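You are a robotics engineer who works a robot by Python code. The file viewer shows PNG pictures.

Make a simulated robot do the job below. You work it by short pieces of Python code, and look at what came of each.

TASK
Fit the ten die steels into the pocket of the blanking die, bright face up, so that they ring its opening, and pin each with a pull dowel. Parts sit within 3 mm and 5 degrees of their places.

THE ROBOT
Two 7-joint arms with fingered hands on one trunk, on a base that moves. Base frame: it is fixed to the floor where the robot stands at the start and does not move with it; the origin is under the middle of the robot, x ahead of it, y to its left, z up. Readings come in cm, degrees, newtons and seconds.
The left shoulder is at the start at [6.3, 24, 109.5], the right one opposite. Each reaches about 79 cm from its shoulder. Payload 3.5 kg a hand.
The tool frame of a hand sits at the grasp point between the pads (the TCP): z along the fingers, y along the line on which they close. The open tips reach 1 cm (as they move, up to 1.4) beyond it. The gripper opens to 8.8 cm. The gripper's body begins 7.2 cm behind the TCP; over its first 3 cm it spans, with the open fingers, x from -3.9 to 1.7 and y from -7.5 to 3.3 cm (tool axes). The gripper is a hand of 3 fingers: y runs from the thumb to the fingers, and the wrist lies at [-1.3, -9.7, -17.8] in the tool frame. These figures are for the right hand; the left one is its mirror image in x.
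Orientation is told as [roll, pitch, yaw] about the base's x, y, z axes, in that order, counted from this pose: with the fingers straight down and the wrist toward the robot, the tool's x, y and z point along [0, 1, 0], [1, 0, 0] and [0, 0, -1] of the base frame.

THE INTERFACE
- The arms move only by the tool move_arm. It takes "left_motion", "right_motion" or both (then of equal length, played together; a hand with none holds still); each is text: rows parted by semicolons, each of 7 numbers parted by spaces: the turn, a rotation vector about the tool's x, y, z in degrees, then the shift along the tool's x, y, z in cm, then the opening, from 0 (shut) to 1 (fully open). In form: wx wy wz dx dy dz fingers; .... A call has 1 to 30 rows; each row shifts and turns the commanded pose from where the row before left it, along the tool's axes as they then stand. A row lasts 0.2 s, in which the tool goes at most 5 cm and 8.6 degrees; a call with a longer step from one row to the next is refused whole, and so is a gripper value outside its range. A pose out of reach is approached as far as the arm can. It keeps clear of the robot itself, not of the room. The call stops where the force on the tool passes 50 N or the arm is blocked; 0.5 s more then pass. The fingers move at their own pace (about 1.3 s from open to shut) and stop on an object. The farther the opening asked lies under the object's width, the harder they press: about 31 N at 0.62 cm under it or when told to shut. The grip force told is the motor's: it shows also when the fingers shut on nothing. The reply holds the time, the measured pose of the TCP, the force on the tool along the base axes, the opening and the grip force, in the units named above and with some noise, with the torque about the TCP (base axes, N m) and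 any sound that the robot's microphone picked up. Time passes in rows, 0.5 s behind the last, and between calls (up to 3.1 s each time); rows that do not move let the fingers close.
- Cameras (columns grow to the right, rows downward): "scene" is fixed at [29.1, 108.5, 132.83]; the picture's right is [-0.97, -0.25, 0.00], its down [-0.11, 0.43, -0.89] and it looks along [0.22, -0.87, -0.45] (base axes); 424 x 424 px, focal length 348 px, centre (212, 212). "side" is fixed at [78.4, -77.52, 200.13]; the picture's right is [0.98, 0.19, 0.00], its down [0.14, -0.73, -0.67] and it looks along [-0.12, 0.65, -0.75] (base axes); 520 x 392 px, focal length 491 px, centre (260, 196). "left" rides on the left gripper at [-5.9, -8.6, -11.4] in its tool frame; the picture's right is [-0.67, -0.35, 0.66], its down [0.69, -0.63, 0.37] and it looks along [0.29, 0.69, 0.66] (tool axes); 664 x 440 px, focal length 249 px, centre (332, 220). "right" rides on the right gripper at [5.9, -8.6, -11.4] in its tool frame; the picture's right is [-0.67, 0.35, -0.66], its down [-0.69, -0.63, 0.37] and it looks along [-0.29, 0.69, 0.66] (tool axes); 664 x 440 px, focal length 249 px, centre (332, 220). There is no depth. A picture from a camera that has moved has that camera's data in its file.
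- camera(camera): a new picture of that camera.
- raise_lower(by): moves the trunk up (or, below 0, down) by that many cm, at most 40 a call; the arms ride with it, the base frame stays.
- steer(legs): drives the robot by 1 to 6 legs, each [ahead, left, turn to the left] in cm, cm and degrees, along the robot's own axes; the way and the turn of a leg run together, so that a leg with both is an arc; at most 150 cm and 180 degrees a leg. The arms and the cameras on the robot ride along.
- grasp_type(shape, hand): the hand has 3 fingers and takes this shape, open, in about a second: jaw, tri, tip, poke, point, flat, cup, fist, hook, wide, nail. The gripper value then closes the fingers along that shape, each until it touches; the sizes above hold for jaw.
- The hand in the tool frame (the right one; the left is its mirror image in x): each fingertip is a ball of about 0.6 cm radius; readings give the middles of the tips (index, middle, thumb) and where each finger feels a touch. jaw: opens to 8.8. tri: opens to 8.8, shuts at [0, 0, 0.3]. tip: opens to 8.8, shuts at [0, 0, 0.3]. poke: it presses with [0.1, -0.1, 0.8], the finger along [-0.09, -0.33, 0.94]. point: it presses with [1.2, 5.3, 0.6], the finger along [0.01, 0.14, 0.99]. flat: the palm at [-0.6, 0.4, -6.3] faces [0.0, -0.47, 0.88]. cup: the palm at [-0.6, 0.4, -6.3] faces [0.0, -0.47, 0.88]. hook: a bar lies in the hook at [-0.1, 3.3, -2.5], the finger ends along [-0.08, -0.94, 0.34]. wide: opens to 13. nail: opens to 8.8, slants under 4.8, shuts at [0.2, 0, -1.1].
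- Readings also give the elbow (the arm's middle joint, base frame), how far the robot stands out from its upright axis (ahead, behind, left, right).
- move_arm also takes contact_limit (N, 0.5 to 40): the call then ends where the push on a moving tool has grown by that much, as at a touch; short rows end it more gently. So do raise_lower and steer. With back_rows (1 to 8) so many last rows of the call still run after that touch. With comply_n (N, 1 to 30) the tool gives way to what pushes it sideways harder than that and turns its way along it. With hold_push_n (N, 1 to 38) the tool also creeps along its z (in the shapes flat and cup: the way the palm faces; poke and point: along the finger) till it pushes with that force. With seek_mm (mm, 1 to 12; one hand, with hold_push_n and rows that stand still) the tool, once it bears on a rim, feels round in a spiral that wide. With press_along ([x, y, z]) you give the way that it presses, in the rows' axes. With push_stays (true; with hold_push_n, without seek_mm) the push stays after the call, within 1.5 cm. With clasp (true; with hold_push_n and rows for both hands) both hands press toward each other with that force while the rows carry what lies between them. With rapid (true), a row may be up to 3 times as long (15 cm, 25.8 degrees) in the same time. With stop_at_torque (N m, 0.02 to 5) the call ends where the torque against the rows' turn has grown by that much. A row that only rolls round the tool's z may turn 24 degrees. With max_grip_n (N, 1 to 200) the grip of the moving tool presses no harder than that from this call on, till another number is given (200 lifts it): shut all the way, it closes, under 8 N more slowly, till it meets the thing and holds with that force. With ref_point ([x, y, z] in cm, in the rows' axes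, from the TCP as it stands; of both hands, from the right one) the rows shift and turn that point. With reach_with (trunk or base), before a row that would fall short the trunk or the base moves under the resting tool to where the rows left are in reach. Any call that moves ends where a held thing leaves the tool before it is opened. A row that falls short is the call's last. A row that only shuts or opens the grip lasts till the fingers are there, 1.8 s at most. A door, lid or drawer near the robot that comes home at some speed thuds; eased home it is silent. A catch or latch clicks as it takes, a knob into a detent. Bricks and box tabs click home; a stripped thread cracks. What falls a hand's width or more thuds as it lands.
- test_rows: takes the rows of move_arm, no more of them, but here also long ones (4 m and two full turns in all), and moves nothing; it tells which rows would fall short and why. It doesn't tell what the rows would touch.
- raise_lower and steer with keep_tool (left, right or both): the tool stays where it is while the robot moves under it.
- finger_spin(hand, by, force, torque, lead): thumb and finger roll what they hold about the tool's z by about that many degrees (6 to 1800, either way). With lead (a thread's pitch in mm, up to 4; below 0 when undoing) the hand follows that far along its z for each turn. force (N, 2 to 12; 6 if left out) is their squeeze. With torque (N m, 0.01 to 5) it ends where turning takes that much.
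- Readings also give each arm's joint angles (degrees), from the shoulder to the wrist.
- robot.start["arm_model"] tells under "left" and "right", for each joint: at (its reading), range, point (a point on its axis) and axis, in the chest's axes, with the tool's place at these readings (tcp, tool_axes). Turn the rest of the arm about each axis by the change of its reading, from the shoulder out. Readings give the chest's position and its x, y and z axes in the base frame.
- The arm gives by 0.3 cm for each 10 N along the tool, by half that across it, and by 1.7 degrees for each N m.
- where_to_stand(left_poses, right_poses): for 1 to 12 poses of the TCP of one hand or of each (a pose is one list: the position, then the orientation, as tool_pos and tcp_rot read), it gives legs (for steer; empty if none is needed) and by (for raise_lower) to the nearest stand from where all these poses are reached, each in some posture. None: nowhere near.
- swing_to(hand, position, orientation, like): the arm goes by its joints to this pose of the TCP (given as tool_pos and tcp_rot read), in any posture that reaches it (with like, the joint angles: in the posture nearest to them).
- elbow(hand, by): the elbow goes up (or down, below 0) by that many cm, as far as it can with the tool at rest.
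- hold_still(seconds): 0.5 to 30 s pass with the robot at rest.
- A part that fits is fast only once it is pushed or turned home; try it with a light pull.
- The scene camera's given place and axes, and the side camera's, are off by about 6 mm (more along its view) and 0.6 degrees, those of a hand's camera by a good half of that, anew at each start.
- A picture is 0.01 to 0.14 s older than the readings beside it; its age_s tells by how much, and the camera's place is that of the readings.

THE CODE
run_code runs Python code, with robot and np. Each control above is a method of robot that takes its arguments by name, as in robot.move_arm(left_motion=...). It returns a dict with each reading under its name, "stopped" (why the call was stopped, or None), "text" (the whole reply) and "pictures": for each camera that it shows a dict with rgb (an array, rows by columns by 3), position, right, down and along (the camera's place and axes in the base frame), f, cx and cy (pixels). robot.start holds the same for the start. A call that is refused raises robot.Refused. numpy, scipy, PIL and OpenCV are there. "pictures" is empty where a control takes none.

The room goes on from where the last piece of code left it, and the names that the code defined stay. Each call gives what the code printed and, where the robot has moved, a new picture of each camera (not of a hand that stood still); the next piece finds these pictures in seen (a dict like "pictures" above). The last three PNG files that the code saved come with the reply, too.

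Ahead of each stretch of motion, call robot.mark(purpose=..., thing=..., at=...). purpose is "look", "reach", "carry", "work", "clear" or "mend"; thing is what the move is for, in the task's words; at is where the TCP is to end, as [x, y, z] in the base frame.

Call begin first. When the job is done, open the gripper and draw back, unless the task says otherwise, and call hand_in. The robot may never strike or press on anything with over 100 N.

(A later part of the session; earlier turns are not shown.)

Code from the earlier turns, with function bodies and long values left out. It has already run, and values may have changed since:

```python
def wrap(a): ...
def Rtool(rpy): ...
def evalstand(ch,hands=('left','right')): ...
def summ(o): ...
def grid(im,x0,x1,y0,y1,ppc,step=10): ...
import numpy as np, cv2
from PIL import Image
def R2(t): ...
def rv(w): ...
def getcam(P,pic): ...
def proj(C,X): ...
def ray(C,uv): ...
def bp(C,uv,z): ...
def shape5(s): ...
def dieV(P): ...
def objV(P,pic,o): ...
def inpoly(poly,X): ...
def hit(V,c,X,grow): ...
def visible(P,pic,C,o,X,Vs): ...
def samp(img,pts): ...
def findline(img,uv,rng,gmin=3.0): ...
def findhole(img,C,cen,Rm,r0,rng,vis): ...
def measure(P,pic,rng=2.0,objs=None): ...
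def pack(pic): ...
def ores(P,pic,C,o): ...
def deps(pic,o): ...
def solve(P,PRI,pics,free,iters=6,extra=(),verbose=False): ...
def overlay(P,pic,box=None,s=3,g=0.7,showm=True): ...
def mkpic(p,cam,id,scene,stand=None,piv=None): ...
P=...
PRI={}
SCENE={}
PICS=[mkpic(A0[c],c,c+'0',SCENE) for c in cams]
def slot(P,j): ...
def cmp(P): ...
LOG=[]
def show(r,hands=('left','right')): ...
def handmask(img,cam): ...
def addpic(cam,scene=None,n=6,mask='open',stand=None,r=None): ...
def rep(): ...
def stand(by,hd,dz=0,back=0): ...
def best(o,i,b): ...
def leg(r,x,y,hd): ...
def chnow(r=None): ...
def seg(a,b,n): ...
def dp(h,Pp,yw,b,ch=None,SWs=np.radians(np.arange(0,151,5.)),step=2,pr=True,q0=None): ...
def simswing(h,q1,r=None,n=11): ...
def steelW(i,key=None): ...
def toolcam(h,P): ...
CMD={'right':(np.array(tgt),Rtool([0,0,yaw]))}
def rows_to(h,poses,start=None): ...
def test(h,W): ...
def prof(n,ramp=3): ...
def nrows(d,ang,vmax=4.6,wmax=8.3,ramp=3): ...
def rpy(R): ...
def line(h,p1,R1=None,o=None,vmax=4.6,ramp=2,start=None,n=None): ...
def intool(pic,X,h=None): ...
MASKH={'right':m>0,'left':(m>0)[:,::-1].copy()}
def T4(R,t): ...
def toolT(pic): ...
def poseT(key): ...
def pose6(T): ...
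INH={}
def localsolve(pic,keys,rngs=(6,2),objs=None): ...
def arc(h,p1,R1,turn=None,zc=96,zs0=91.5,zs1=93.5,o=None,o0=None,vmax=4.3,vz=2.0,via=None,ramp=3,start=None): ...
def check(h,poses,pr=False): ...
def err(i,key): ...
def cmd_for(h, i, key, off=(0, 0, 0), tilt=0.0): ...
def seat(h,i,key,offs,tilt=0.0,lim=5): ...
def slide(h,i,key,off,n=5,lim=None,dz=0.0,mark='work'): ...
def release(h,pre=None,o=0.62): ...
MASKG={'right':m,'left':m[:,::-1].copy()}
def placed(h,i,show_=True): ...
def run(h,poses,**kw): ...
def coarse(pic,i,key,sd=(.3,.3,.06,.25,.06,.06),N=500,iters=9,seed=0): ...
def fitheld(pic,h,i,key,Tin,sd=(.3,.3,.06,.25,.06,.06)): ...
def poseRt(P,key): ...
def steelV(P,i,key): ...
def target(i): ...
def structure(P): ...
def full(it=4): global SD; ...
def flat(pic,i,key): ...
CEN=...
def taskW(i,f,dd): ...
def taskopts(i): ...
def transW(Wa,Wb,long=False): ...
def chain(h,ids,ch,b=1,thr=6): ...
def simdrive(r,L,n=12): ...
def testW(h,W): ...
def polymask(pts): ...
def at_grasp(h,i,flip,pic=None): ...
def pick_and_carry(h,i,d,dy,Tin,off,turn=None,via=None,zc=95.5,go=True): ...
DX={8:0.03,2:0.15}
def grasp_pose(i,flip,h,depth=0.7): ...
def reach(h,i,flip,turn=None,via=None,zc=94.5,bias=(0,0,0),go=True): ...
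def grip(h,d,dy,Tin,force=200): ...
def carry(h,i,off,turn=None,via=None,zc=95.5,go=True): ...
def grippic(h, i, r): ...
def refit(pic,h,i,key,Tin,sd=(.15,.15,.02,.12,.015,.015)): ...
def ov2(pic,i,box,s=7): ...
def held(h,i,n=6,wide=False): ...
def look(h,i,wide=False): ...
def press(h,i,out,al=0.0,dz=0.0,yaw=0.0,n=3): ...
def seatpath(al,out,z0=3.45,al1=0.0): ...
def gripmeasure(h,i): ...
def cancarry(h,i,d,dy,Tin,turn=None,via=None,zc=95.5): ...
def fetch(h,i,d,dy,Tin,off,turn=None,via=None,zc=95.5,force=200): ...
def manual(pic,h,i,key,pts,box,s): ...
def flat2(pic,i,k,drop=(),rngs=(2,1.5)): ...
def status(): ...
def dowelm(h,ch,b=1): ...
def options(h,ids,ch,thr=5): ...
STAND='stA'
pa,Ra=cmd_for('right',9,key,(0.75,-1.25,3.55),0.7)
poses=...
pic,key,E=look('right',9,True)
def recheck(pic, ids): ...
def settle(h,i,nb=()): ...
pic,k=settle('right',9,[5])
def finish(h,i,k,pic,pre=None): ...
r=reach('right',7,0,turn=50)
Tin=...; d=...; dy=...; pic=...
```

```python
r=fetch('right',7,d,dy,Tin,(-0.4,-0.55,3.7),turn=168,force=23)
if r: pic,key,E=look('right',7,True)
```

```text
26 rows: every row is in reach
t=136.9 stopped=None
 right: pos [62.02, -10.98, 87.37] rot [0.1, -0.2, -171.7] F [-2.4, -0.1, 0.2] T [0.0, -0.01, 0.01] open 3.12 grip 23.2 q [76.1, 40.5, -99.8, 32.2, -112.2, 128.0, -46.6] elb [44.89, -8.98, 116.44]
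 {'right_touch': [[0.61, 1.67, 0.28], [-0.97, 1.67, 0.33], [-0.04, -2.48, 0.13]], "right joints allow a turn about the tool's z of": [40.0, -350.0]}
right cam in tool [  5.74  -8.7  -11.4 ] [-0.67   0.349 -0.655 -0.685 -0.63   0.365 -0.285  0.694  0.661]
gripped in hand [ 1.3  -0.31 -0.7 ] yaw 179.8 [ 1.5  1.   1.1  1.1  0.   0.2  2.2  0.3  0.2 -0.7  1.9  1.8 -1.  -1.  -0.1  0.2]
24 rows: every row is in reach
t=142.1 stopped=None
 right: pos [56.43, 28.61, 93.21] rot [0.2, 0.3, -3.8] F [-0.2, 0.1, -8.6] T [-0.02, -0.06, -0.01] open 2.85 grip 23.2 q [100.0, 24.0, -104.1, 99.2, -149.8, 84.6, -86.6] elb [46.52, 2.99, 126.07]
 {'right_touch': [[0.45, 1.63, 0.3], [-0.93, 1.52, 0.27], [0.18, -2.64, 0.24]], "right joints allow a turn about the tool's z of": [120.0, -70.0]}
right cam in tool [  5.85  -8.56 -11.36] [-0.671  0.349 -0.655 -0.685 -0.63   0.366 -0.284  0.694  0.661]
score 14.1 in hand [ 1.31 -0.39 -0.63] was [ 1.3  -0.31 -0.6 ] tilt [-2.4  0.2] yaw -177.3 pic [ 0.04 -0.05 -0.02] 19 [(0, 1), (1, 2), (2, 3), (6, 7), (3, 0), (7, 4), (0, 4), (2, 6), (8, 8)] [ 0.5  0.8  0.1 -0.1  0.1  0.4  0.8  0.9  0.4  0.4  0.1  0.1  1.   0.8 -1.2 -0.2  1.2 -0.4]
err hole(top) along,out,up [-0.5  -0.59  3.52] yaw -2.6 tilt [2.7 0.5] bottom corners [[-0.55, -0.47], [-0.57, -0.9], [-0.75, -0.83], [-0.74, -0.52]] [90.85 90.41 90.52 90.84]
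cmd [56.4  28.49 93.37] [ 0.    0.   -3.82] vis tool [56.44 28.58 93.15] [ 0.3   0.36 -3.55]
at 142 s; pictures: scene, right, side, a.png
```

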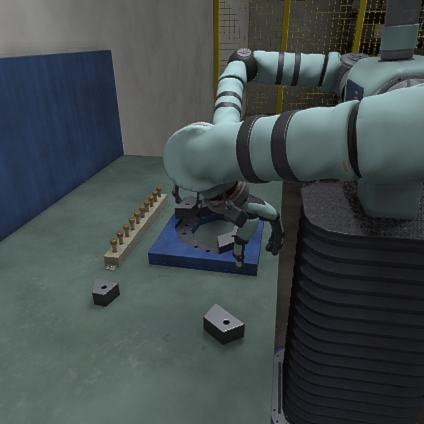

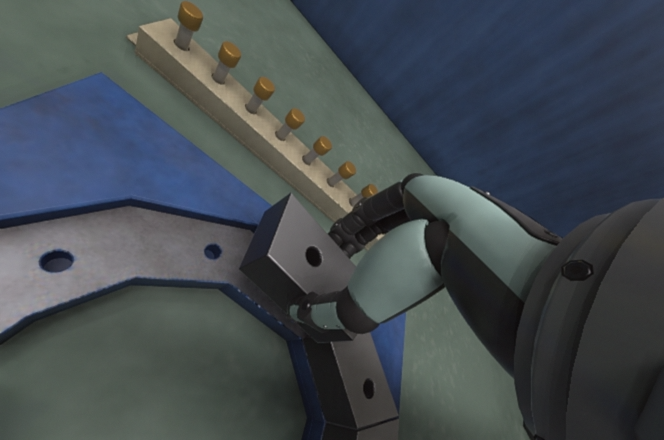

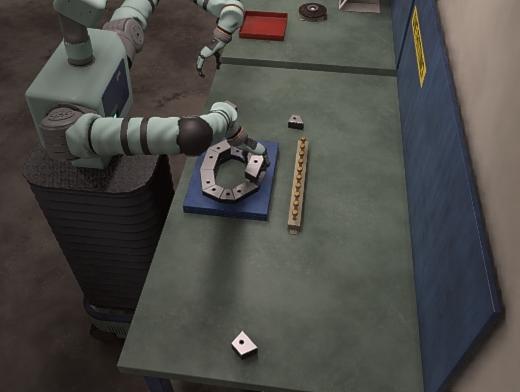

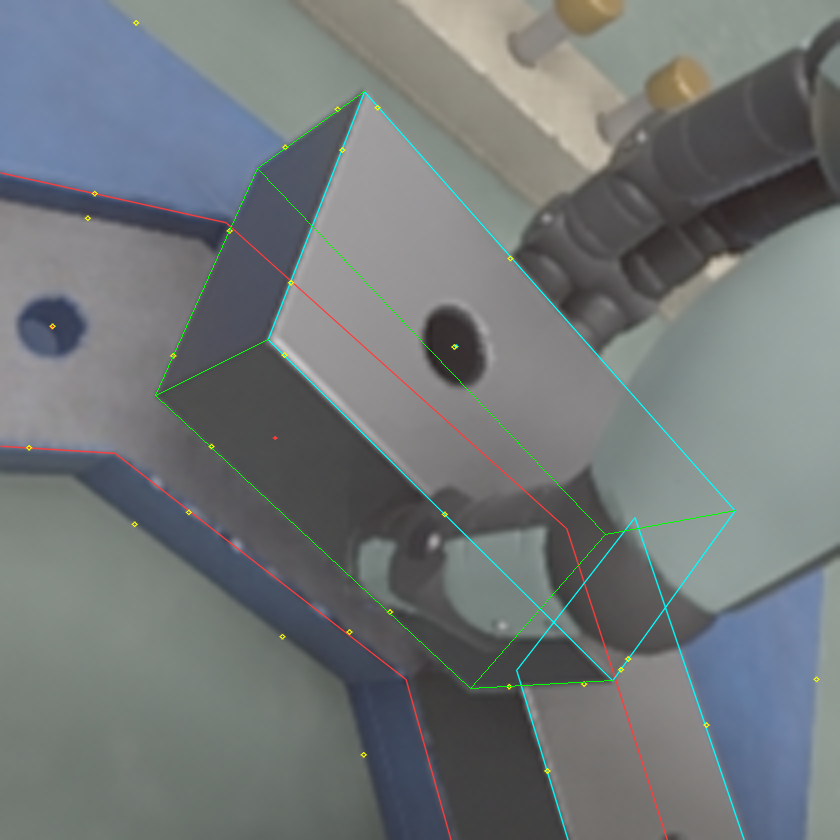

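```python
sp=[(-.42,-.55,3.5)]+seatpath(-.42,-.55,z0=3.3,al1=0.06)
poses=[(*cmd_for('right',7,key,o,0.7),0.0) for o in sp]
robot.mark(purpose='carry',thing='die steel',at=poses[-1][0].tolist())
r=run('right',poses,contact_limit=14); print('force along,out,up',np.round(np.array(r['right_ft_force'])@target(7)[:3,:3],1))
pic,k=settle('right',7,[3])
```

```text
t=144.9 stopped=None
 right: pos [57.26, 27.92, 89.87] rot [-2.0, -0.1, -1.2] F [-2.9, 0.5, -7.3] T [-0.01, -0.04, -0.07] open 2.83 grip 22.8 q [98.9, 21.3, -109.3, 95.1, -149.9, 79.0, -85.4] elb [46.65, 3.82, 124.81]
 {'right_touch': [[0.38, 1.56, 0.42], [-0.82, 1.48, 0.3], [0.11, -2.61, 0.25]], "right joints allow a turn about the tool's z of": [100.0, -160.0]}
force along,out,up [-0.3 -2.9 -7.3]
right cam in tool [  5.97  -8.68 -11.22] [-0.67   0.346 -0.657 -0.685 -0.629  0.367 -0.286  0.696  0.659]
by hand pose [0.01 0.14 0.04]
flat: along,out [0.02 0.07] yaw -0.45 [(0, 1), (1, 2), (2, 3), (3, 0), (7, 4), (0, 4), (2, 6), (8, 8)] [-0.  -0.7 -0.  -0.5  1.8  0.6  1.8 -0.1  0.3 -1.2  2.   1.7 -1.8 -2.   0.7 -0.2]
steel 3 now [-0.    0.07] 0.4 moved 0.04 n 3
at 145 s; pictures: scene, right, side, a.png
```

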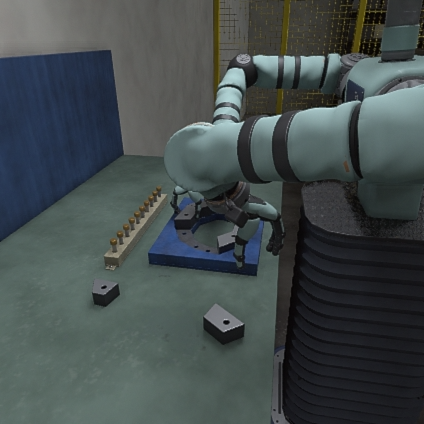

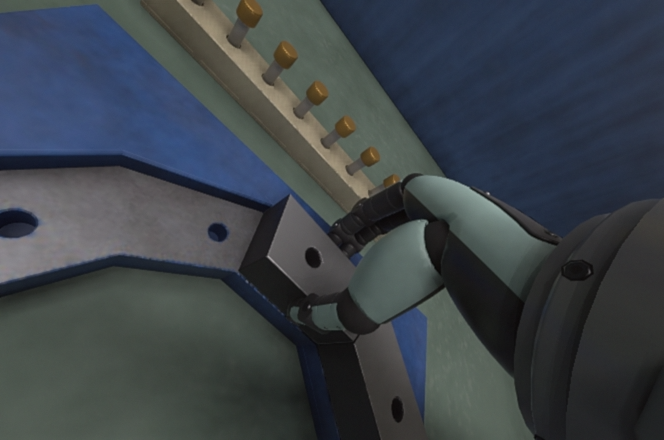

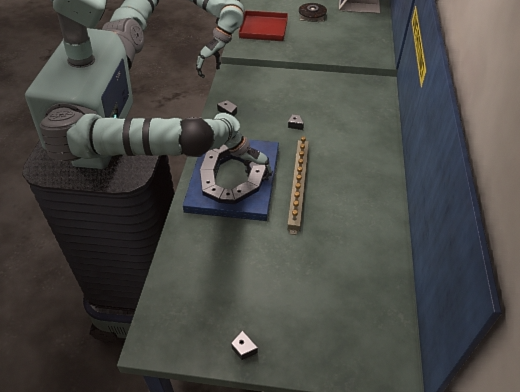

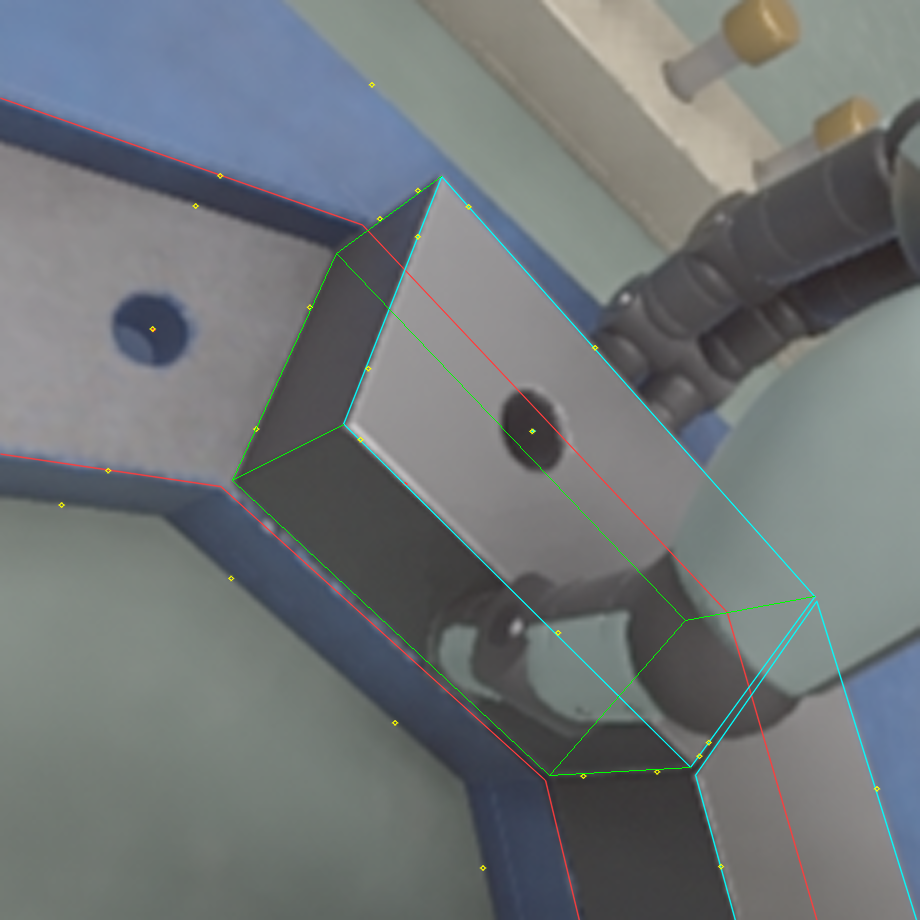

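```python
Tg=target(7)[:3,:3]
finish('right',7,k,pic,[Tg@[0.06,0.02,-0.1],Tg@[0.08,0.03,-0.2]])
p,R=CMD['right']; p1=p+[0,-3,9.5]
path=arc('right',p1,Rtool([0,0,rpy(R)[2]]),zc=p1[2],zs0=92.5,vz=3)
robot.mark(purpose='clear',thing='die steel',at=p1.tolist())
if check('right',path): r=run('right',path)
pic=addpic('right',stand=STAND,mask=MASKG['right']); localsolve(pic,[],(5,1.5)); full(); status()
options('right',(10,),chnow())
W=taskW(10,0,wrap(CEN[10][3]-CEN[10][1])); Qs,ms,sw=dp('right',W[:,:3],W[:,3],0); simswing('right',Qs[1])
```

```text
t=146.7 stopped=None
 right: pos [57.35, 27.79, 89.55] rot [-2.0, -0.2, -1.2] F [-0.1, 1.0, 0.0] T [-0.02, -0.02, -0.01] open 5.57 grip 0.0 q [98.7, 21.4, -109.5, 95.0, -150.2, 78.7, -85.3] elb [46.85, 3.87, 124.54]
 {"right joints allow a turn about the tool's z of": [100.0, -160.0]}
right cam in tool [  5.94  -8.55 -11.28] [-0.668  0.348 -0.657 -0.687 -0.629  0.365 -0.286  0.695  0.659]
steel 7 now [0.04 0.06] 0.0 moved 0.02 n 7
5 rows: every row is in reach
t=148.1 stopped=None
 right: pos [57.37, 24.8, 98.97] rot [0.0, 0.2, -1.1] F [0.0, -0.6, -0.3] T [-0.01, 0.03, -0.02] open 5.6 grip 0.1 q [108.3, 34.3, -105.7, 107.3, -142.5, 79.2, -89.5] elb [45.73, -1.02, 131.72]
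 {"right joints allow a turn about the tool's z of": [310.0, -60.0]}
right cam in tool [  6.06  -8.47 -11.3 ] [-0.67   0.349 -0.655 -0.685 -0.63   0.365 -0.286  0.694  0.661]
n 4892 med 0.61 >3: 0.045 step 0.0062
z [84.941 87.079 88.194  3.081  0.104  0.011] hy [2.127 2.075 0.053 2.036 2.039] struct rms 0.66
slot 4 steel 7 [0.04 0.05] -0.5
slot 5 steel 3 [0.01 0.04] 0.2
slot 6 steel 8 [0.03 0.03] 0.3
slot 7 steel 4 [ 0.03 -0.  ] -0.8
slot 8 steel 6 [0.04 0.05] -0.2
slot 9 steel 5 [0.1  0.04] -0.1
slot 10 steel 9 [-0.03  0.06] -0.6
   right 10 52 9 b 0 m 20 sw [70. 70. 70.] [ 42.  60. -27.  35. 130. -84. -58.] [ 65.  15. -68.  88.  63. -69.  48.]
[ 64. -26.  87.] 52 sw 70 m 20 [ 42.  60. -27.  35. 130. -84. -58.] elb [ 34. -22. 111.] (0, 150)
[ 64. -26.  96.] 52 sw 70 m 32 [ 41.  68. -24.  48. 132. -90. -45.] elb [ 32. -25. 115.] (0, 150)
[ 62. -16.  96.] 53 sw 70 m 44 [ 29.  68. -17.  80. 120. -80. -25.] elb [ 29. -26. 112.] (0, 115)
[60. -5. 96.] 54 sw 70 m 45 [ 30.  65. -22.  99. 107. -75.  -6.] elb [ 30. -25. 111.] (0, 130)
[58.  6. 96.] 56 sw 70 m 35 [ 38.  59. -34. 109.  93. -73.  14.] elb [ 33. -22. 110.] (20, 140)
[56. 17. 96.] 57 sw 70 m 32 [ 50.  49. -48. 112.  82. -75.  32.] elb [ 38. -17. 109.] (25, 150)
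[54. 28. 96.] 59 sw 70 m 37 [ 61.  34. -58. 107.  74. -77.  46.] elb [ 43.  -8. 110.] (20, 150)
[52. 39. 96.] 60 sw 70 m 40 [ 69.  17. -63.  93.  70. -77.  52.] elb [ 44.   2. 110.] (5, 150)
[52. 39. 90.] 60 sw 70 m 38 [ 65.  15. -68.  88.  63. -69.  48.] elb [ 43.   2. 108.] (5, 150)
0.0 tcp [57. 25. 99.] wr [ 48.  24. 117.] elb [ 46.  -1. 132.] z [-0.  0. -1.]
0.1 tcp [54. 29. 99.] wr [ 51.  23. 118.] elb [ 46.  -3. 129.] z [-0.35  0.38 -0.85]
0.2 tcp [ 55.  34. 104.] wr [ 55.  20. 119.] elb [ 46.  -6. 126.] z [-0.43  0.79 -0.44]
0.3 tcp [ 61.  35. 112.] wr [ 59.  16. 119.] elb [ 46.  -9. 124.] z [-0.17  0.98  0.08]
0.4 tcp [ 72.  29. 119.] wr [ 63.  11. 119.] elb [ 45. -11. 121.] z [0.31 0.83 0.47]
0.5 tcp [ 82.  16. 120.] wr [ 66.   4. 119.] elb [ 43. -14. 119.] z [0.75 0.36 0.55]
0.6 tcp [ 87.  -1. 116.] wr [ 67.  -3. 117.] elb [ 42. -16. 118.] z [ 0.94 -0.19  0.29]
0.7 tcp [ 85. -14. 107.] wr [ 67. -11. 116.] elb [ 40. -19. 116.] z [ 0.8  -0.57 -0.16]
0.8 tcp [ 79. -23.  99.] wr [ 66. -19. 115.] elb [ 37. -21. 115.] z [ 0.48 -0.63 -0.61]
0.9 tcp [ 71. -26.  95.] wr [ 63. -27. 114.] elb [ 35. -23. 115.] z [ 0.17 -0.39 -0.91]
1.0 tcp [ 64. -26.  96.] wr [ 59. -35. 113.] elb [ 32. -25. 115.] z [ 0. -0. -1.]
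at 148 s; pictures: scene, right, side
```

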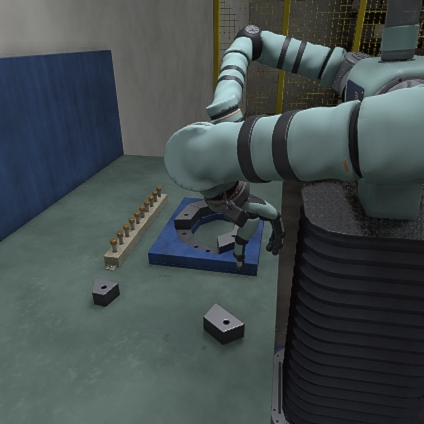

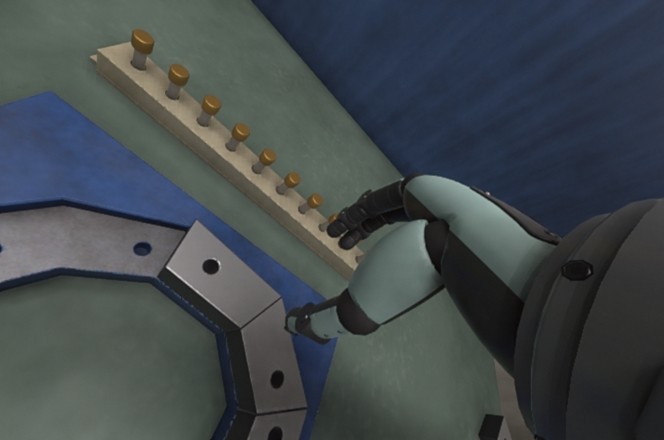

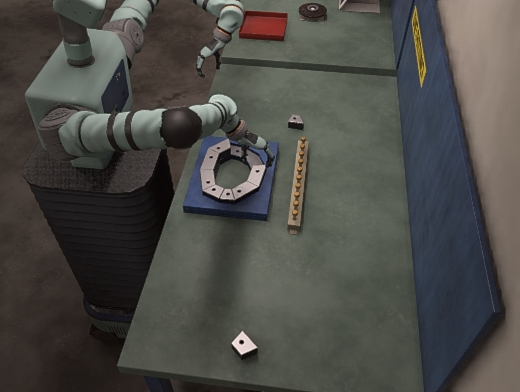

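```python
pg,Rg=grasp_pose(10,0,'right'); tgt=[round(pg[0],2),round(pg[1],2),98.0]; yaw=round(rpy(Rg)[2],1)
robot.mark(purpose='reach',thing='die steel',at=pg.tolist())
try:
    r=show(robot.swing_to(hand='right',position=tgt,orientation=[0,0,yaw],like=[41,69,-23,50,132,-91,-43]),('right',))
    CMD['right']=(np.array(tgt),Rtool([0,0,yaw]))
    pr10=addpic('right',stand=STAND,mask=MASKG['right']); localsolve(pr10,[],(6,2)); solve(P,PRI,[p_ for p_ in PICS if p_['scene'].get(10)=='T10'],['pic_'+pr10['id'],'T10'],iters=3)
except robot.Refused as e: print('refused',e)
o=chain('left',(1,2),chnow()); print([a[:3] for a in o]); W=o[0][3]; Qs,ms,sw=dp('left',W[:,:3],W[:,3],1)
print(LOG[-1]['left_tool_pos'],LOG[-1]['left_tcp_rot'],LOG[-1]['left_joint angles'])
```

```text
t=153.5 stopped=None
 right: pos [64.16, -26.32, 97.95] rot [0.1, 0.4, 51.5] F [-1.3, 0.7, -0.3] T [0.02, 0.04, -0.03] open 5.61 grip 0.0 q [40.2, 70.1, -20.6, 52.1, 131.9, -92.7, -39.9] elb [31.93, -25.46, 115.32]
right cam in tool [  5.95  -8.62 -11.29] [-0.67   0.348 -0.656 -0.686 -0.628  0.367 -0.285  0.696  0.659]
[(15, 439, [(1, -123, -207), 57, (2, 87, 175)])]
[39. 63. 87.] -123 sw 90 m 50 [  26.   74.  -38.   94. -103.  105.   35.] elb [ 19.  75. 114.] (55, 145)
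[39. 63. 96.] -123 sw 90 m 43 [ 28.  82. -33. 101. -98. 111.  38.] elb [ 18.  76. 118.] (60, 130)
[40. 60. 96.] -139 sw 90 m 44 [  41.   78.  -45.  100. -105.  119.   26.] elb [ 22.  75. 118.] (65, 135)
[42. 58. 96.] -155 sw 95 m 42 [  56.   75.  -62.  100. -107.  122.   15.] elb [ 26.  74. 120.] (75, 140)
[43. 56. 96.] -171 sw 95 m 35 [  63.   70.  -68.  100. -115.  129.    2.] elb [ 29.  72. 120.] (80, 145)
[44. 54. 96.] -186 sw 100 m 34 [  73.   65.  -79.  100. -117.  130.   -8.] elb [ 33.  70. 121.] (85, 145)
[45. 52. 96.] -202 sw 105 m 35 [  81.   59.  -88.  100. -120.  129.  -17.] elb [ 35.  67. 123.] (90, 150)
[47. 50. 96.] -218 sw 105 m 31 [  83.   54.  -89.  101. -128.  133.  -29.] elb [ 37.  65. 123.] (95, 150)
[48. 48. 96.] -234 sw 110 m 34 [  89.   49.  -95.  102. -130.  130.  -36.] elb [ 39.  62. 125.] (95, 150)
[49. 46. 96.] -250 sw 110 m 26 [  90.   46.  -96.  103. -138.  131.  -47.] elb [ 40.  60. 125.] (100, 150)
[50. 44. 96.] -266 sw 115 m 26 [  95.   42. -101.  105. -138.  123.  -52.] elb [ 41.  58. 126.] (105, 150)
[52. 41. 96.] -282 sw 120 m 26 [ 100.   39. -106.  107. -138.  114.  -57.] elb [ 41.  56. 128.] (105, 150)
[53. 39. 96.] -298 sw 125 m 26 [ 104.   37. -110.  109. -138.  104.  -61.] elb [ 41.  54. 130.] (110, 150)
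[54. 37. 96.] -314 sw 125 m 21 [ 104.   37. -110.  110. -143.   98.  -68.] elb [ 41.  54. 130.] (75, 150)
[55. 35. 96.] -330 sw 130 m 21 [ 108.   36. -115.  110. -143.   84.  -72.] elb [ 41.  53. 131.] (50, 150)
[55. 35. 90.] -330 sw 130 m 15 [ 101.   31. -117.  105. -149.   82.  -67.] elb [ 42.  52. 127.] (35, 150)
[55. 35. 95.] -330 sw 130 m 21 [ 108.   35. -115.  110. -143.   84.  -71.] elb [ 41.  53. 131.] (50, 150)
[57. 40. 95.] -318 sw 125 m 20 [ 102.   41. -111.  107. -144.   90.  -74.] elb [ 41.  56. 129.] (50, 150)
[59. 45. 95.] -307 sw 125 m 23 [ 101.   45. -112.  101. -141.   92.  -74.] elb [ 40.  58. 129.] (50, 150)
[61. 50. 95.] -296 sw 120 m 22 [  96.   48. -106.   94. -142.   98.  -78.] elb [ 39.  61. 127.] (50, 150)
[63. 55. 95.] -284 sw 120 m 25 [  94.   49. -106.   84. -139.   99.  -80.] elb [ 39.  61. 126.] (30, 150)
[65. 60. 95.] -273 sw 120 m 29 [  91.   48. -105.   70. -135.  101.  -83.] elb [ 39.  61. 125.] (0, 150)
[65. 60. 87.] 87 sw 120 m 28 [  83.   41. -105.   62. -136.   94.  -79.] elb [ 40.  59. 120.] (0, 150)
[65. 60. 96.] 87 sw 120 m 29 [  92.   48. -105.   71. -135.  101.  -84.] elb [ 39.  61. 125.] (0, 150)
[63. 58. 96.] 103 sw 115 m 25 [  89.   45.  -99.   67. -139.  116.  -80.] elb [ 40.  60. 124.] (0, 150)
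[62. 56. 96.] 119 sw 115 m 28 [  89.   42.  -99.   62. -136.  125.  -72.] elb [ 41.  58. 123.] (100, 150)
[60. 54. 96.] 135 sw 115 m 32 [  89.   40.  -99.   59. -131.  132.  -63.] elb [ 41.  57. 123.] (100, 150)
[58. 53. 96.] 151 sw 110 m 25 [  87.   39.  -94.   57. -131.  139.  -54.] elb [ 41.  58. 122.] (95, 150)
[57. 51. 96.] 167 sw 110 m 28 [  87.   41.  -94.   59. -119.  136.  -36.] elb [ 41.  58. 122.] (95, 150)
[55. 49. 96.] 182 sw 105 m 32 [  83.   44.  -88.   63. -112.  132.  -16.] elb [ 40.  60. 121.] (85, 150)
[54. 48. 96.] 198 sw 100 m 41 [  79.   48.  -82.   70. -102.  123.    8.] elb [ 39.  62. 120.] (70, 150)
[52. 46. 96.] 214 sw 95 m 52 [ 74.  52. -75.  79. -95. 112.  32.] elb [ 37.  65. 119.] (55, 150)
[51. 44. 96.] 230 sw 90 m 56 [ 68.  56. -68.  88. -92. 100.  55.] elb [ 34.  67. 118.] (45, 150)
[49. 43. 96.] 246 sw 90 m 45 [ 64.  61. -66.  99. -87.  84.  79.] elb [ 32.  69. 118.] (35, 145)
[47. 41. 96.] 262 sw 90 m 35 [ 60.  65. -64. 109. -90.  69. 105.] elb [ 30.  71. 118.] (30, 145)
[47. 41. 90.] 262 sw 90 m 39 [ 55.  61. -67. 105. -93.  65. 102.] elb [ 30.  70. 114.] (30, 145)
[33.43, 62.3, 102.47] [-0.1, -0.1, -130.5] [23.6, 101.7, -29.3, 115.5, -83.3, 108.2, 32.2]
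at 154 s; pictures: scene, right, side
```

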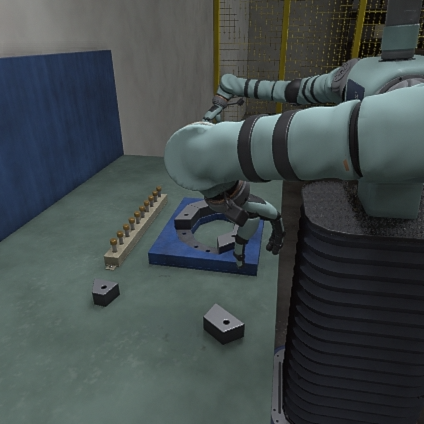

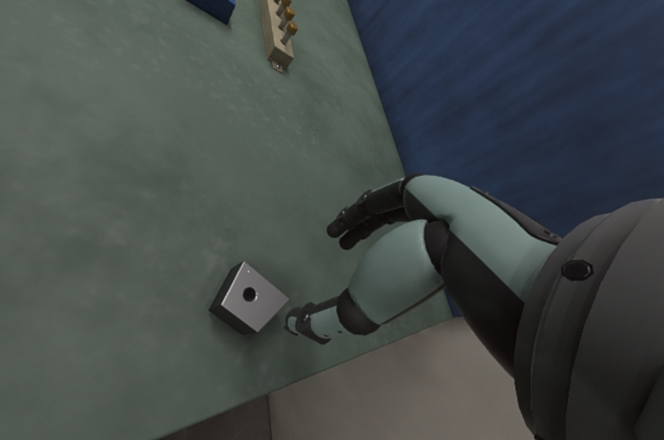

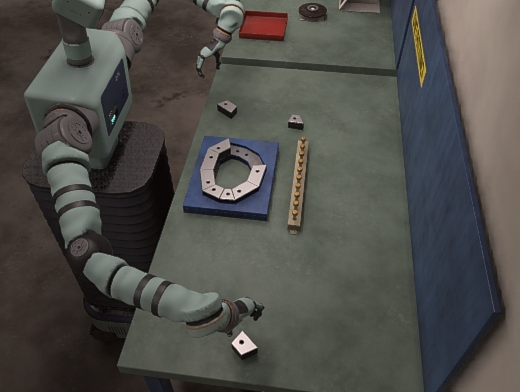

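```python
rs=LOG[-8:]; CMD['left']=(np.mean([r_['left_tool_pos'] for r_ in rs],0),Rtool([0,0,np.mean([r_['left_tcp_rot'][2] for r_ in rs])])); print(CMD['left'][0],np.mean([r_['left_tcp_rot'] for r_ in rs],0))
testW('left',W[1:17]); testW('left',np.vstack([W[0],W[1:15:2],W[14:17],W[21:35:2],W[-2:]]))
pg,Rg=grasp_pose(1,0,'left'); p0,R0=CMD['left']
n=9; S=prof(n,3); Sx=np.r_[prof(6,2),1,1,1]
path=[(np.r_[p0[:2]+(pg[:2]-p0[:2])*a,p0[2]+(pg[2]-p0[2])*s],Rtool([0,0,rpy(R0)[2]+wrap(rpy(Rg)[2]-rpy(R0)[2])*a]),0.72) for a,s in zip(Sx,S)]
if check('left',path,True):
    robot.mark(purpose='reach',thing='die steel',at=pg.tolist()); r=run('left',path)
    pic,d,dy,Tin=at_grasp('left',1,0)
```

```text
[ 33.515    62.39375 102.47   ] [  -0.0125   -0.1    -130.5   ]
every row is in reach
every row is in reach
[ 34.   62.4 101.9] [   0.     0.  -129.8] 0.72
[ 35.1  62.4 100.3] [   0.     0.  -128.3] 0.72
[36.3 62.5 98.2] [   0.     0.  -126.6] 0.72
[37.6 62.5 96. ] [   0.     0.  -124.8] 0.72
[38.7 62.5 93.8] [   0.     0.  -123.3] 0.72
[39.1 62.5 91.6] [   0.     0.  -122.6] 0.72
[39.1 62.5 89.5] [   0.     0.  -122.6] 0.72
[39.1 62.5 87.9] [   0.     0.  -122.6] 0.72
[39.1 62.5 87.3] [   0.     0.  -122.6] 0.72
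9 rows: every row is in reach
t=155.8 stopped=None
 left: pos [38.96, 62.44, 87.17] rot [-0.1, -0.3, -123.0] F [0.1, -0.3, 0.3] T [0.0, -0.02, 0.0] open 6.18 grip 0.0 q [27.0, 76.3, -41.9, 95.3, -99.3, 101.5, 35.9] elb [18.84, 75.95, 114.44]
 {"left joints allow a turn about the tool's z of": [160.0, -120.0]}
left cam in tool [ -5.91  -8.57 -11.3 ] [-0.671 -0.346  0.656  0.684 -0.63   0.367  0.287  0.695  0.659]
grasp error [0.11 0.12 0.23] yaw 0.24 pic [ 0.07  0.03 -0.01] n 7 [ 1.6  1.   0.6  0.8 -0.5 -0.4  1.   1.2 -0.8  0.5 -1.1 -1.1  0.5 -0.8]
at 156 s; pictures: scene, left, side, a.png
```

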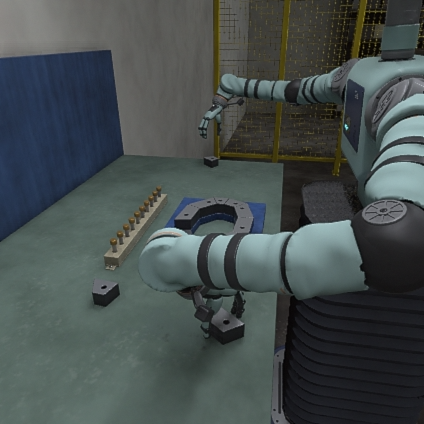

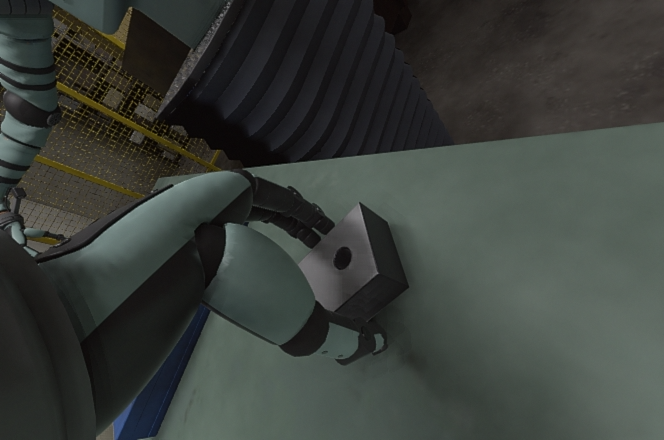

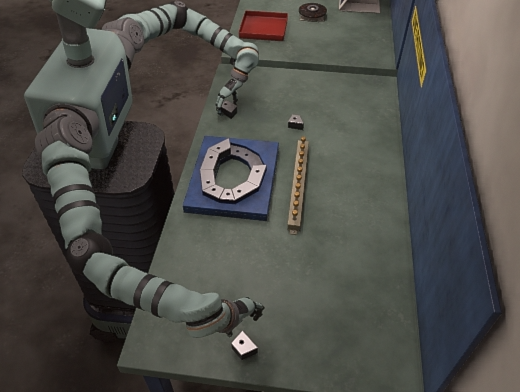

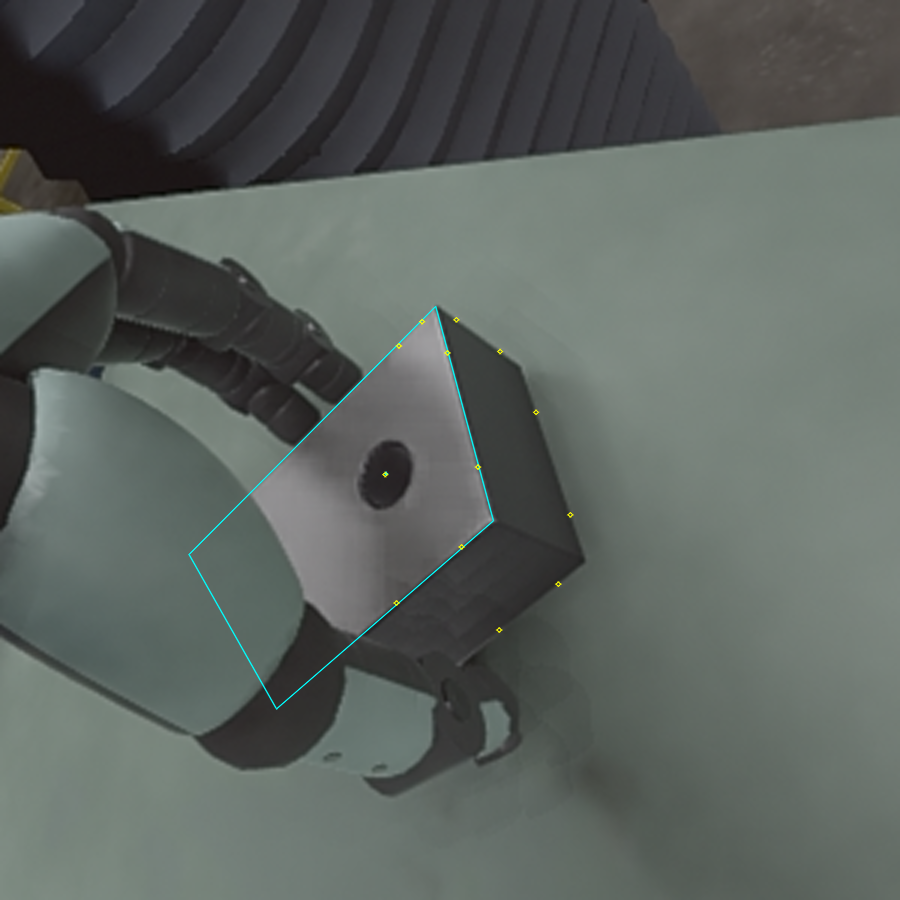

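```python
r=fetch('left',1,d,dy,Tin,(-0.35,-0.5,3.7),turn=-207,force=21)
if r: pic,key,E=look('left',1,True)
```

```text
30 rows: every row is in reach
t=158.2 stopped=None
 left: pos [39.11, 62.43, 87.48] rot [0.1, 0.0, -122.4] F [-0.8, -0.5, 1.0] T [0.01, -0.01, 0.03] open 3.23 grip 21.3 q [26.6, 76.9, -41.2, 95.9, -98.9, 101.0, 36.5] elb [18.27, 75.57, 114.96]
 {'left_touch': [[-0.66, 1.88, 0.29], [0.99, 1.88, 0.26], [0.1, -2.33, 0.27]], "left joints allow a turn about the tool's z of": [160.0, -120.0]}
left cam in tool [ -6.03  -8.62 -11.35] [-0.669 -0.348  0.657  0.686 -0.629  0.365  0.287  0.695  0.659]
gripped in hand [-1.15 -0.23 -0.58] yaw -179.1 [ 0.5  1.3  0.8  0.6 -0.1 -0.5  1.2  0.8 -0.5 -0.7 -0.7 -0.6  0.2 -0.5]
29 rows: every row is in reach
t=164.5 stopped=None
 left: pos [54.86, 34.99, 93.48] rot [0.3, 0.0, 31.1] F [-1.0, 0.2, -6.3] T [-0.04, 0.02, 0.0] open 3.1 grip 21.0 q [99.9, 37.2, -107.0, 111.7, -152.0, 94.6, -76.7] elb [41.58, 54.84, 127.57]
 {'left_touch': [[-0.58, 1.75, 0.34], [0.9, 1.89, 0.32], [0.01, -2.38, 0.21]], "left joints allow a turn about the tool's z of": [230.0, -290.0]}
left cam in tool [ -5.9   -8.48 -11.4 ] [-0.671 -0.35   0.654  0.685 -0.631  0.365  0.285  0.693  0.663]
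score 13.0 in hand [-1.12 -0.24 -0.48] was [-1.15 -0.23 -0.48] tilt [3.8 0.5] yaw -179.1 pic [-0.15  0.06  0.02] 14 [(0, 1), (1, 2), (5, 6), (2, 3), (6, 7), (1, 5), (8, 8)] [-0.   1.2  0.9 -0.1  0.8  0.1  0.3  0.1  0.6 -0.6 -1.3 -1.2 -0.2 -1.3]
err hole(top) along,out,up [-0.52 -0.62  3.7 ] yaw -0.05 tilt [-3.7  0.5] bottom corners [[-0.31, -0.64], [-0.32, -0.64], [-0.33, -0.64], [-0.32, -0.64]] [90.55 91.03 90.98 90.66]
cmd [54.9  35.01 93.49] [ 0.    0.   31.09] vis tool [54.74 35.07 93.48] [ 0.19  0.07 31.03]
at 165 s; pictures: scene, left, side, a.png
```

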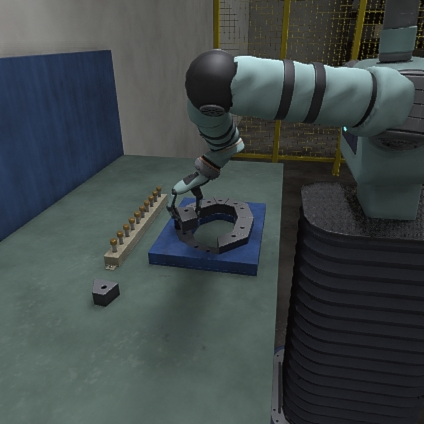

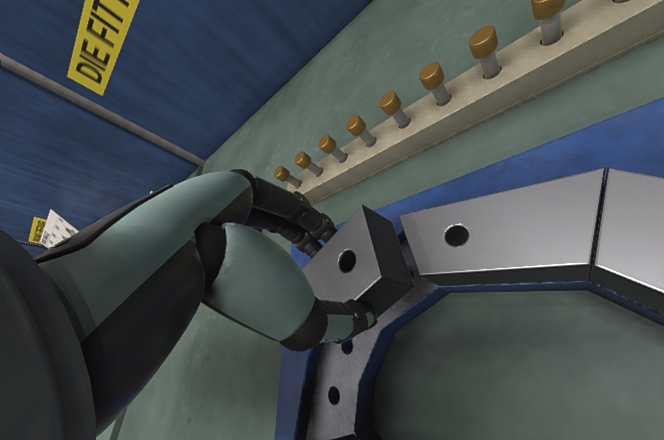

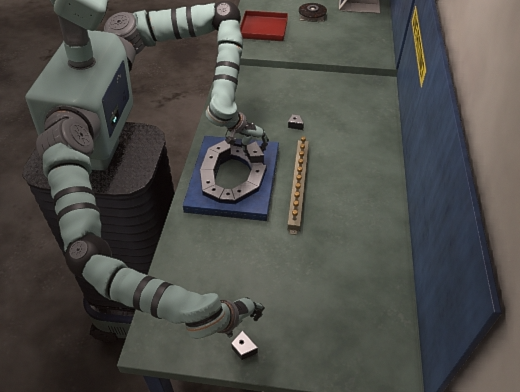

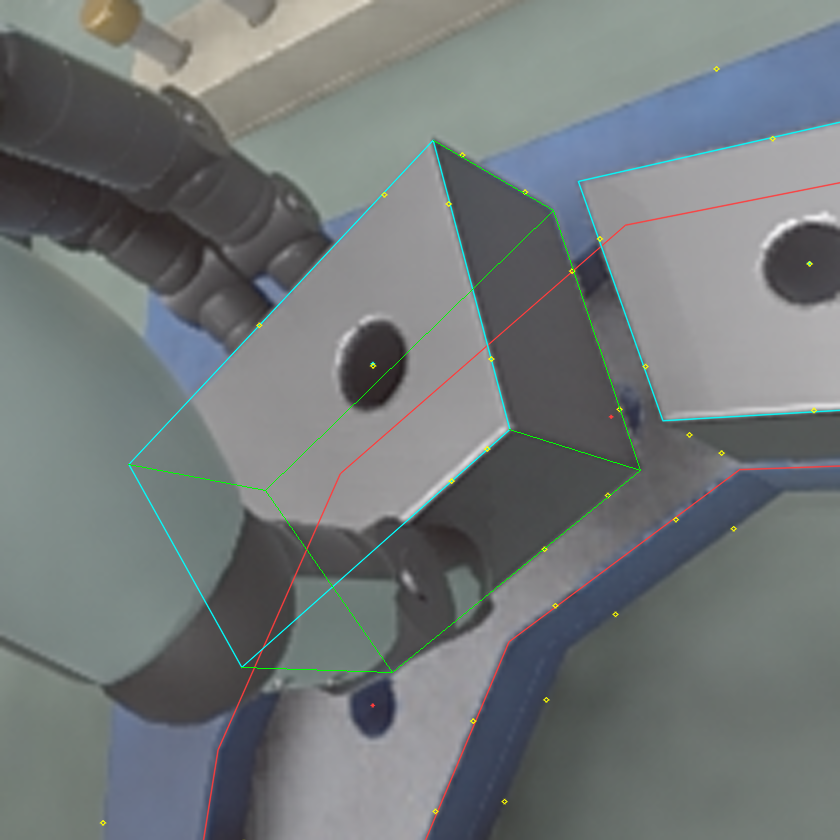

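```python
sp=[(-.42,-.58,3.55)]+seatpath(-.4,-.55,z0=3.3,al1=0.13)+[(0.13,.26,-.27)]
poses=[(*cmd_for('left',1,key,o,0.8 if n_ else 0.4),0.0) for n_,o in enumerate(sp)]
robot.mark(purpose='carry',thing='die steel',at=poses[-1][0].tolist())
r=run('left',poses,contact_limit=14); print('force along,out,up',np.round(np.array(r['left_ft_force'])@target(1)[:3,:3],1))
pic,k=settle('left',1,[7])
```

```text
t=167.7 stopped=None
 left: pos [55.86, 34.88, 89.94] rot [3.0, -0.4, 30.9] F [-3.2, -0.8, 0.7] T [-0.07, 0.05, -0.06] open 3.02 grip 20.7 q [97.8, 31.2, -111.7, 103.9, -151.0, 90.5, -75.5] elb [42.8, 52.45, 125.41]
 {'left_touch': [[-0.5, 1.81, 0.24], [0.87, 1.84, 0.29], [0.09, -2.36, 0.14]], "left joints allow a turn about the tool's z of": [230.0, -290.0]}
force along,out,up [-0.9 -3.2  0.7]
left cam in tool [ -5.86  -8.66 -11.26] [-0.67  -0.348  0.655  0.685 -0.629  0.367  0.284  0.695  0.66 ]
by hand pose [0.18 0.11 0.02]
flat: along,out [0.1  0.01] yaw 0.78 [(0, 1), (2, 3), (6, 7), (8, 8)] [-1.8 -0.3  0.5  1.1 -2.3 -2.3 -0.2 -0.2]
steel 7 now [0.11 0.03] -0.1 moved 0.07 n 6
at 168 s; pictures: scene, left, side, a.png
```

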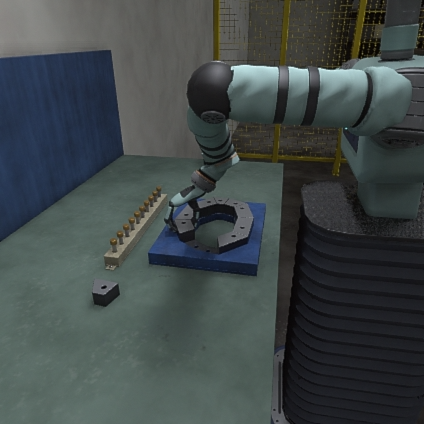

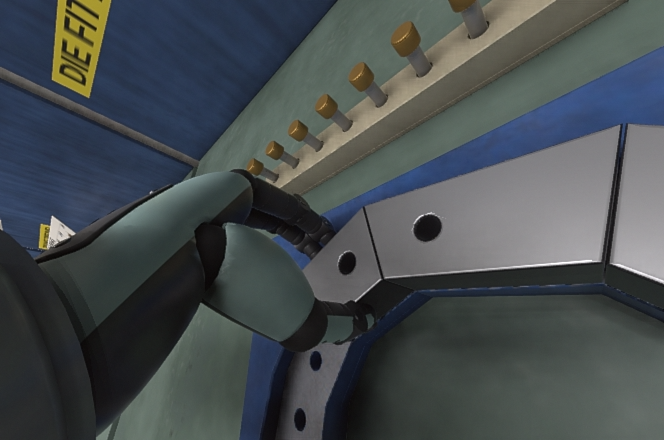

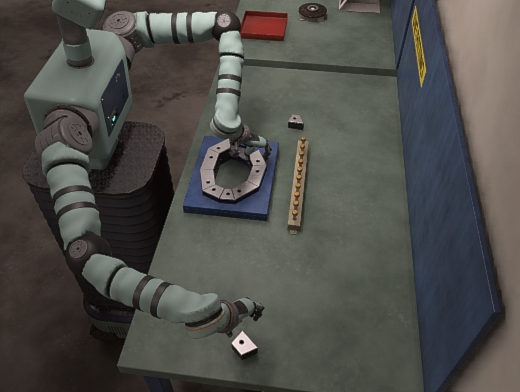

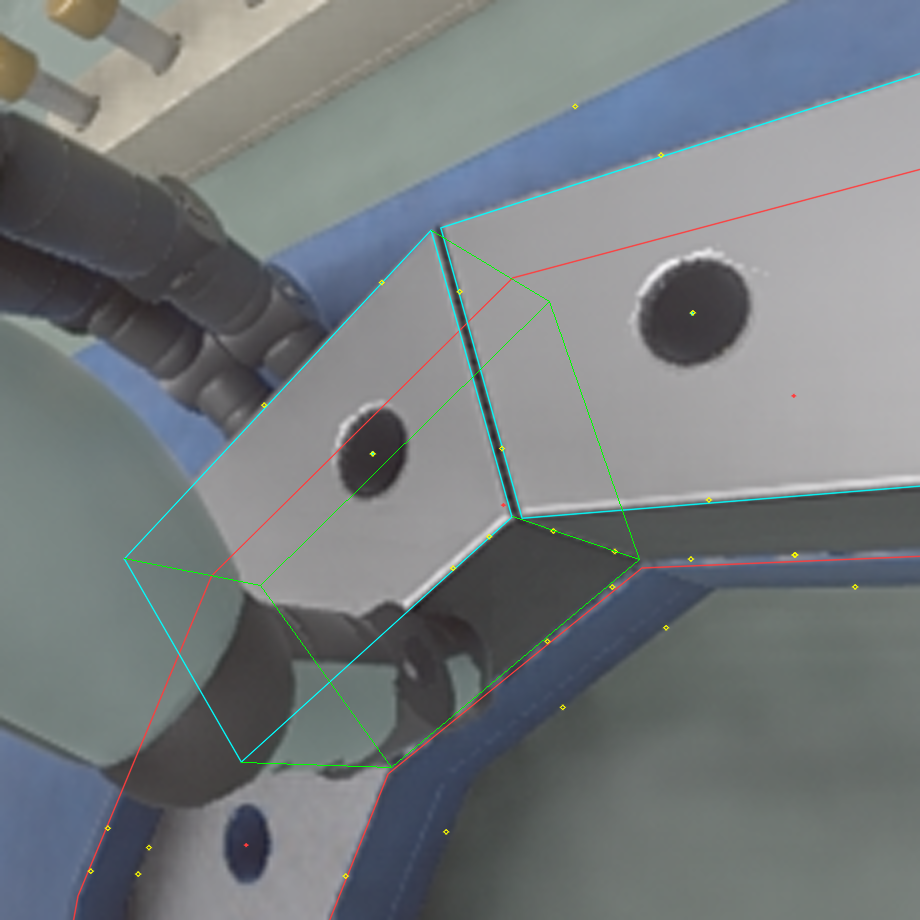

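```python
def mergekey(i,keep):
    cur=SCENE[i]
    for pp in PICS:
        if pp['scene'].get(i)==cur: pp['scene'][i]=keep
    SCENE[i]=keep
k7=[pp['scene'][7] for pp in PICS if pp['scene'][7].startswith('F7')][0]; mergekey(7,k7)
def recheck(pic,ids,thr=0.12):
    for i in ids:
        k=f"F{i}_{pic['id']}"; P[k]=P[SCENE[i]].copy(); old=pic['scene'][i]; pic['scene'][i]=k
        for rng in (3,1.5): measure(P,pic,rng,[i]); solve(P,PRI,[pic],[k],iters=4)
        E=np.linalg.inv(target(i))@poseT(k); mv=np.linalg.norm(P[k][:2]-P[old][:2])
        print('steel',i,'now',np.round(E[:2,3],2),round(np.degrees(np.arctan2(E[1,0],E[0,0])),1),'moved',round(mv,2),'n',sum(m[1]==i for m in pic['M']))
        if mv>thr: SCENE[i]=k
        else: pic['scene'][i]=old
finish('left',1,k,pic)
DX[2]=0.02
r=reach('left',2,180,turn=57)
if r: pic,d,dy,Tin=at_grasp('left',2,180); q=shape5(P['sh2']); print(np.round(np.c_[q,np.zeros(5)]@Tin[:3,:3].T+Tin[:3,3],2))
```

```text
t=170.2 stopped=None
 left: pos [55.73, 34.66, 89.93] rot [3.0, -0.5, 31.1] F [0.0, 0.4, 0.4] T [0.02, -0.02, 0.02] open 5.52 grip 0.0 q [98.0, 31.0, -111.7, 104.0, -150.9, 90.9, -75.3] elb [42.46, 52.3, 125.34]
 {'left_mean force': [-0.35, -0.03, -0.98], 'right_mean force': [0.0, 0.18, -0.13], "left joints allow a turn about the tool's z of": [230.0, -290.0]}
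left cam in tool [ -5.96  -8.49 -11.33] [-0.671 -0.348  0.655  0.685 -0.63   0.367  0.285  0.694  0.661]
steel 1 now [ 0.13 -0.01] 0.2 moved 0.04 n 4
12 rows: every row is in reach
t=173.2 stopped=None
 left: pos [64.61, 59.79, 87.34] rot [0.0, -0.1, 87.0] F [0.5, -0.4, 0.8] T [-0.02, -0.03, 0.0] open 6.37 grip 0.0 q [84.8, 42.0, -108.6, 64.1, -133.3, 91.6, -76.6] elb [40.09, 59.52, 120.52]
 {"left joints allow a turn about the tool's z of": [90.0, -30.0]}
left cam in tool [ -5.98  -8.66 -11.41] [-0.669 -0.347  0.658  0.686 -0.629  0.366  0.287  0.695  0.659]
grasp error [ 0.21  0.18 -0.09] yaw 0.3 pic [-0.08  0.04  0.04] n 5 [ 1.1  0.5 -1.  -0.8  3.4  3.  -1.9 -1.6 -0.8  0.3]
[[-3.09 -2.12 -0.7 ]
 [ 2.52 -2.12 -0.7 ]
 [ 1.73  1.96 -0.7 ]
 [-0.92  1.96 -0.7 ]
 [ 0.5  -0.08 -0.7 ]]
at 173 s; pictures: scene, left, side, a.png
```

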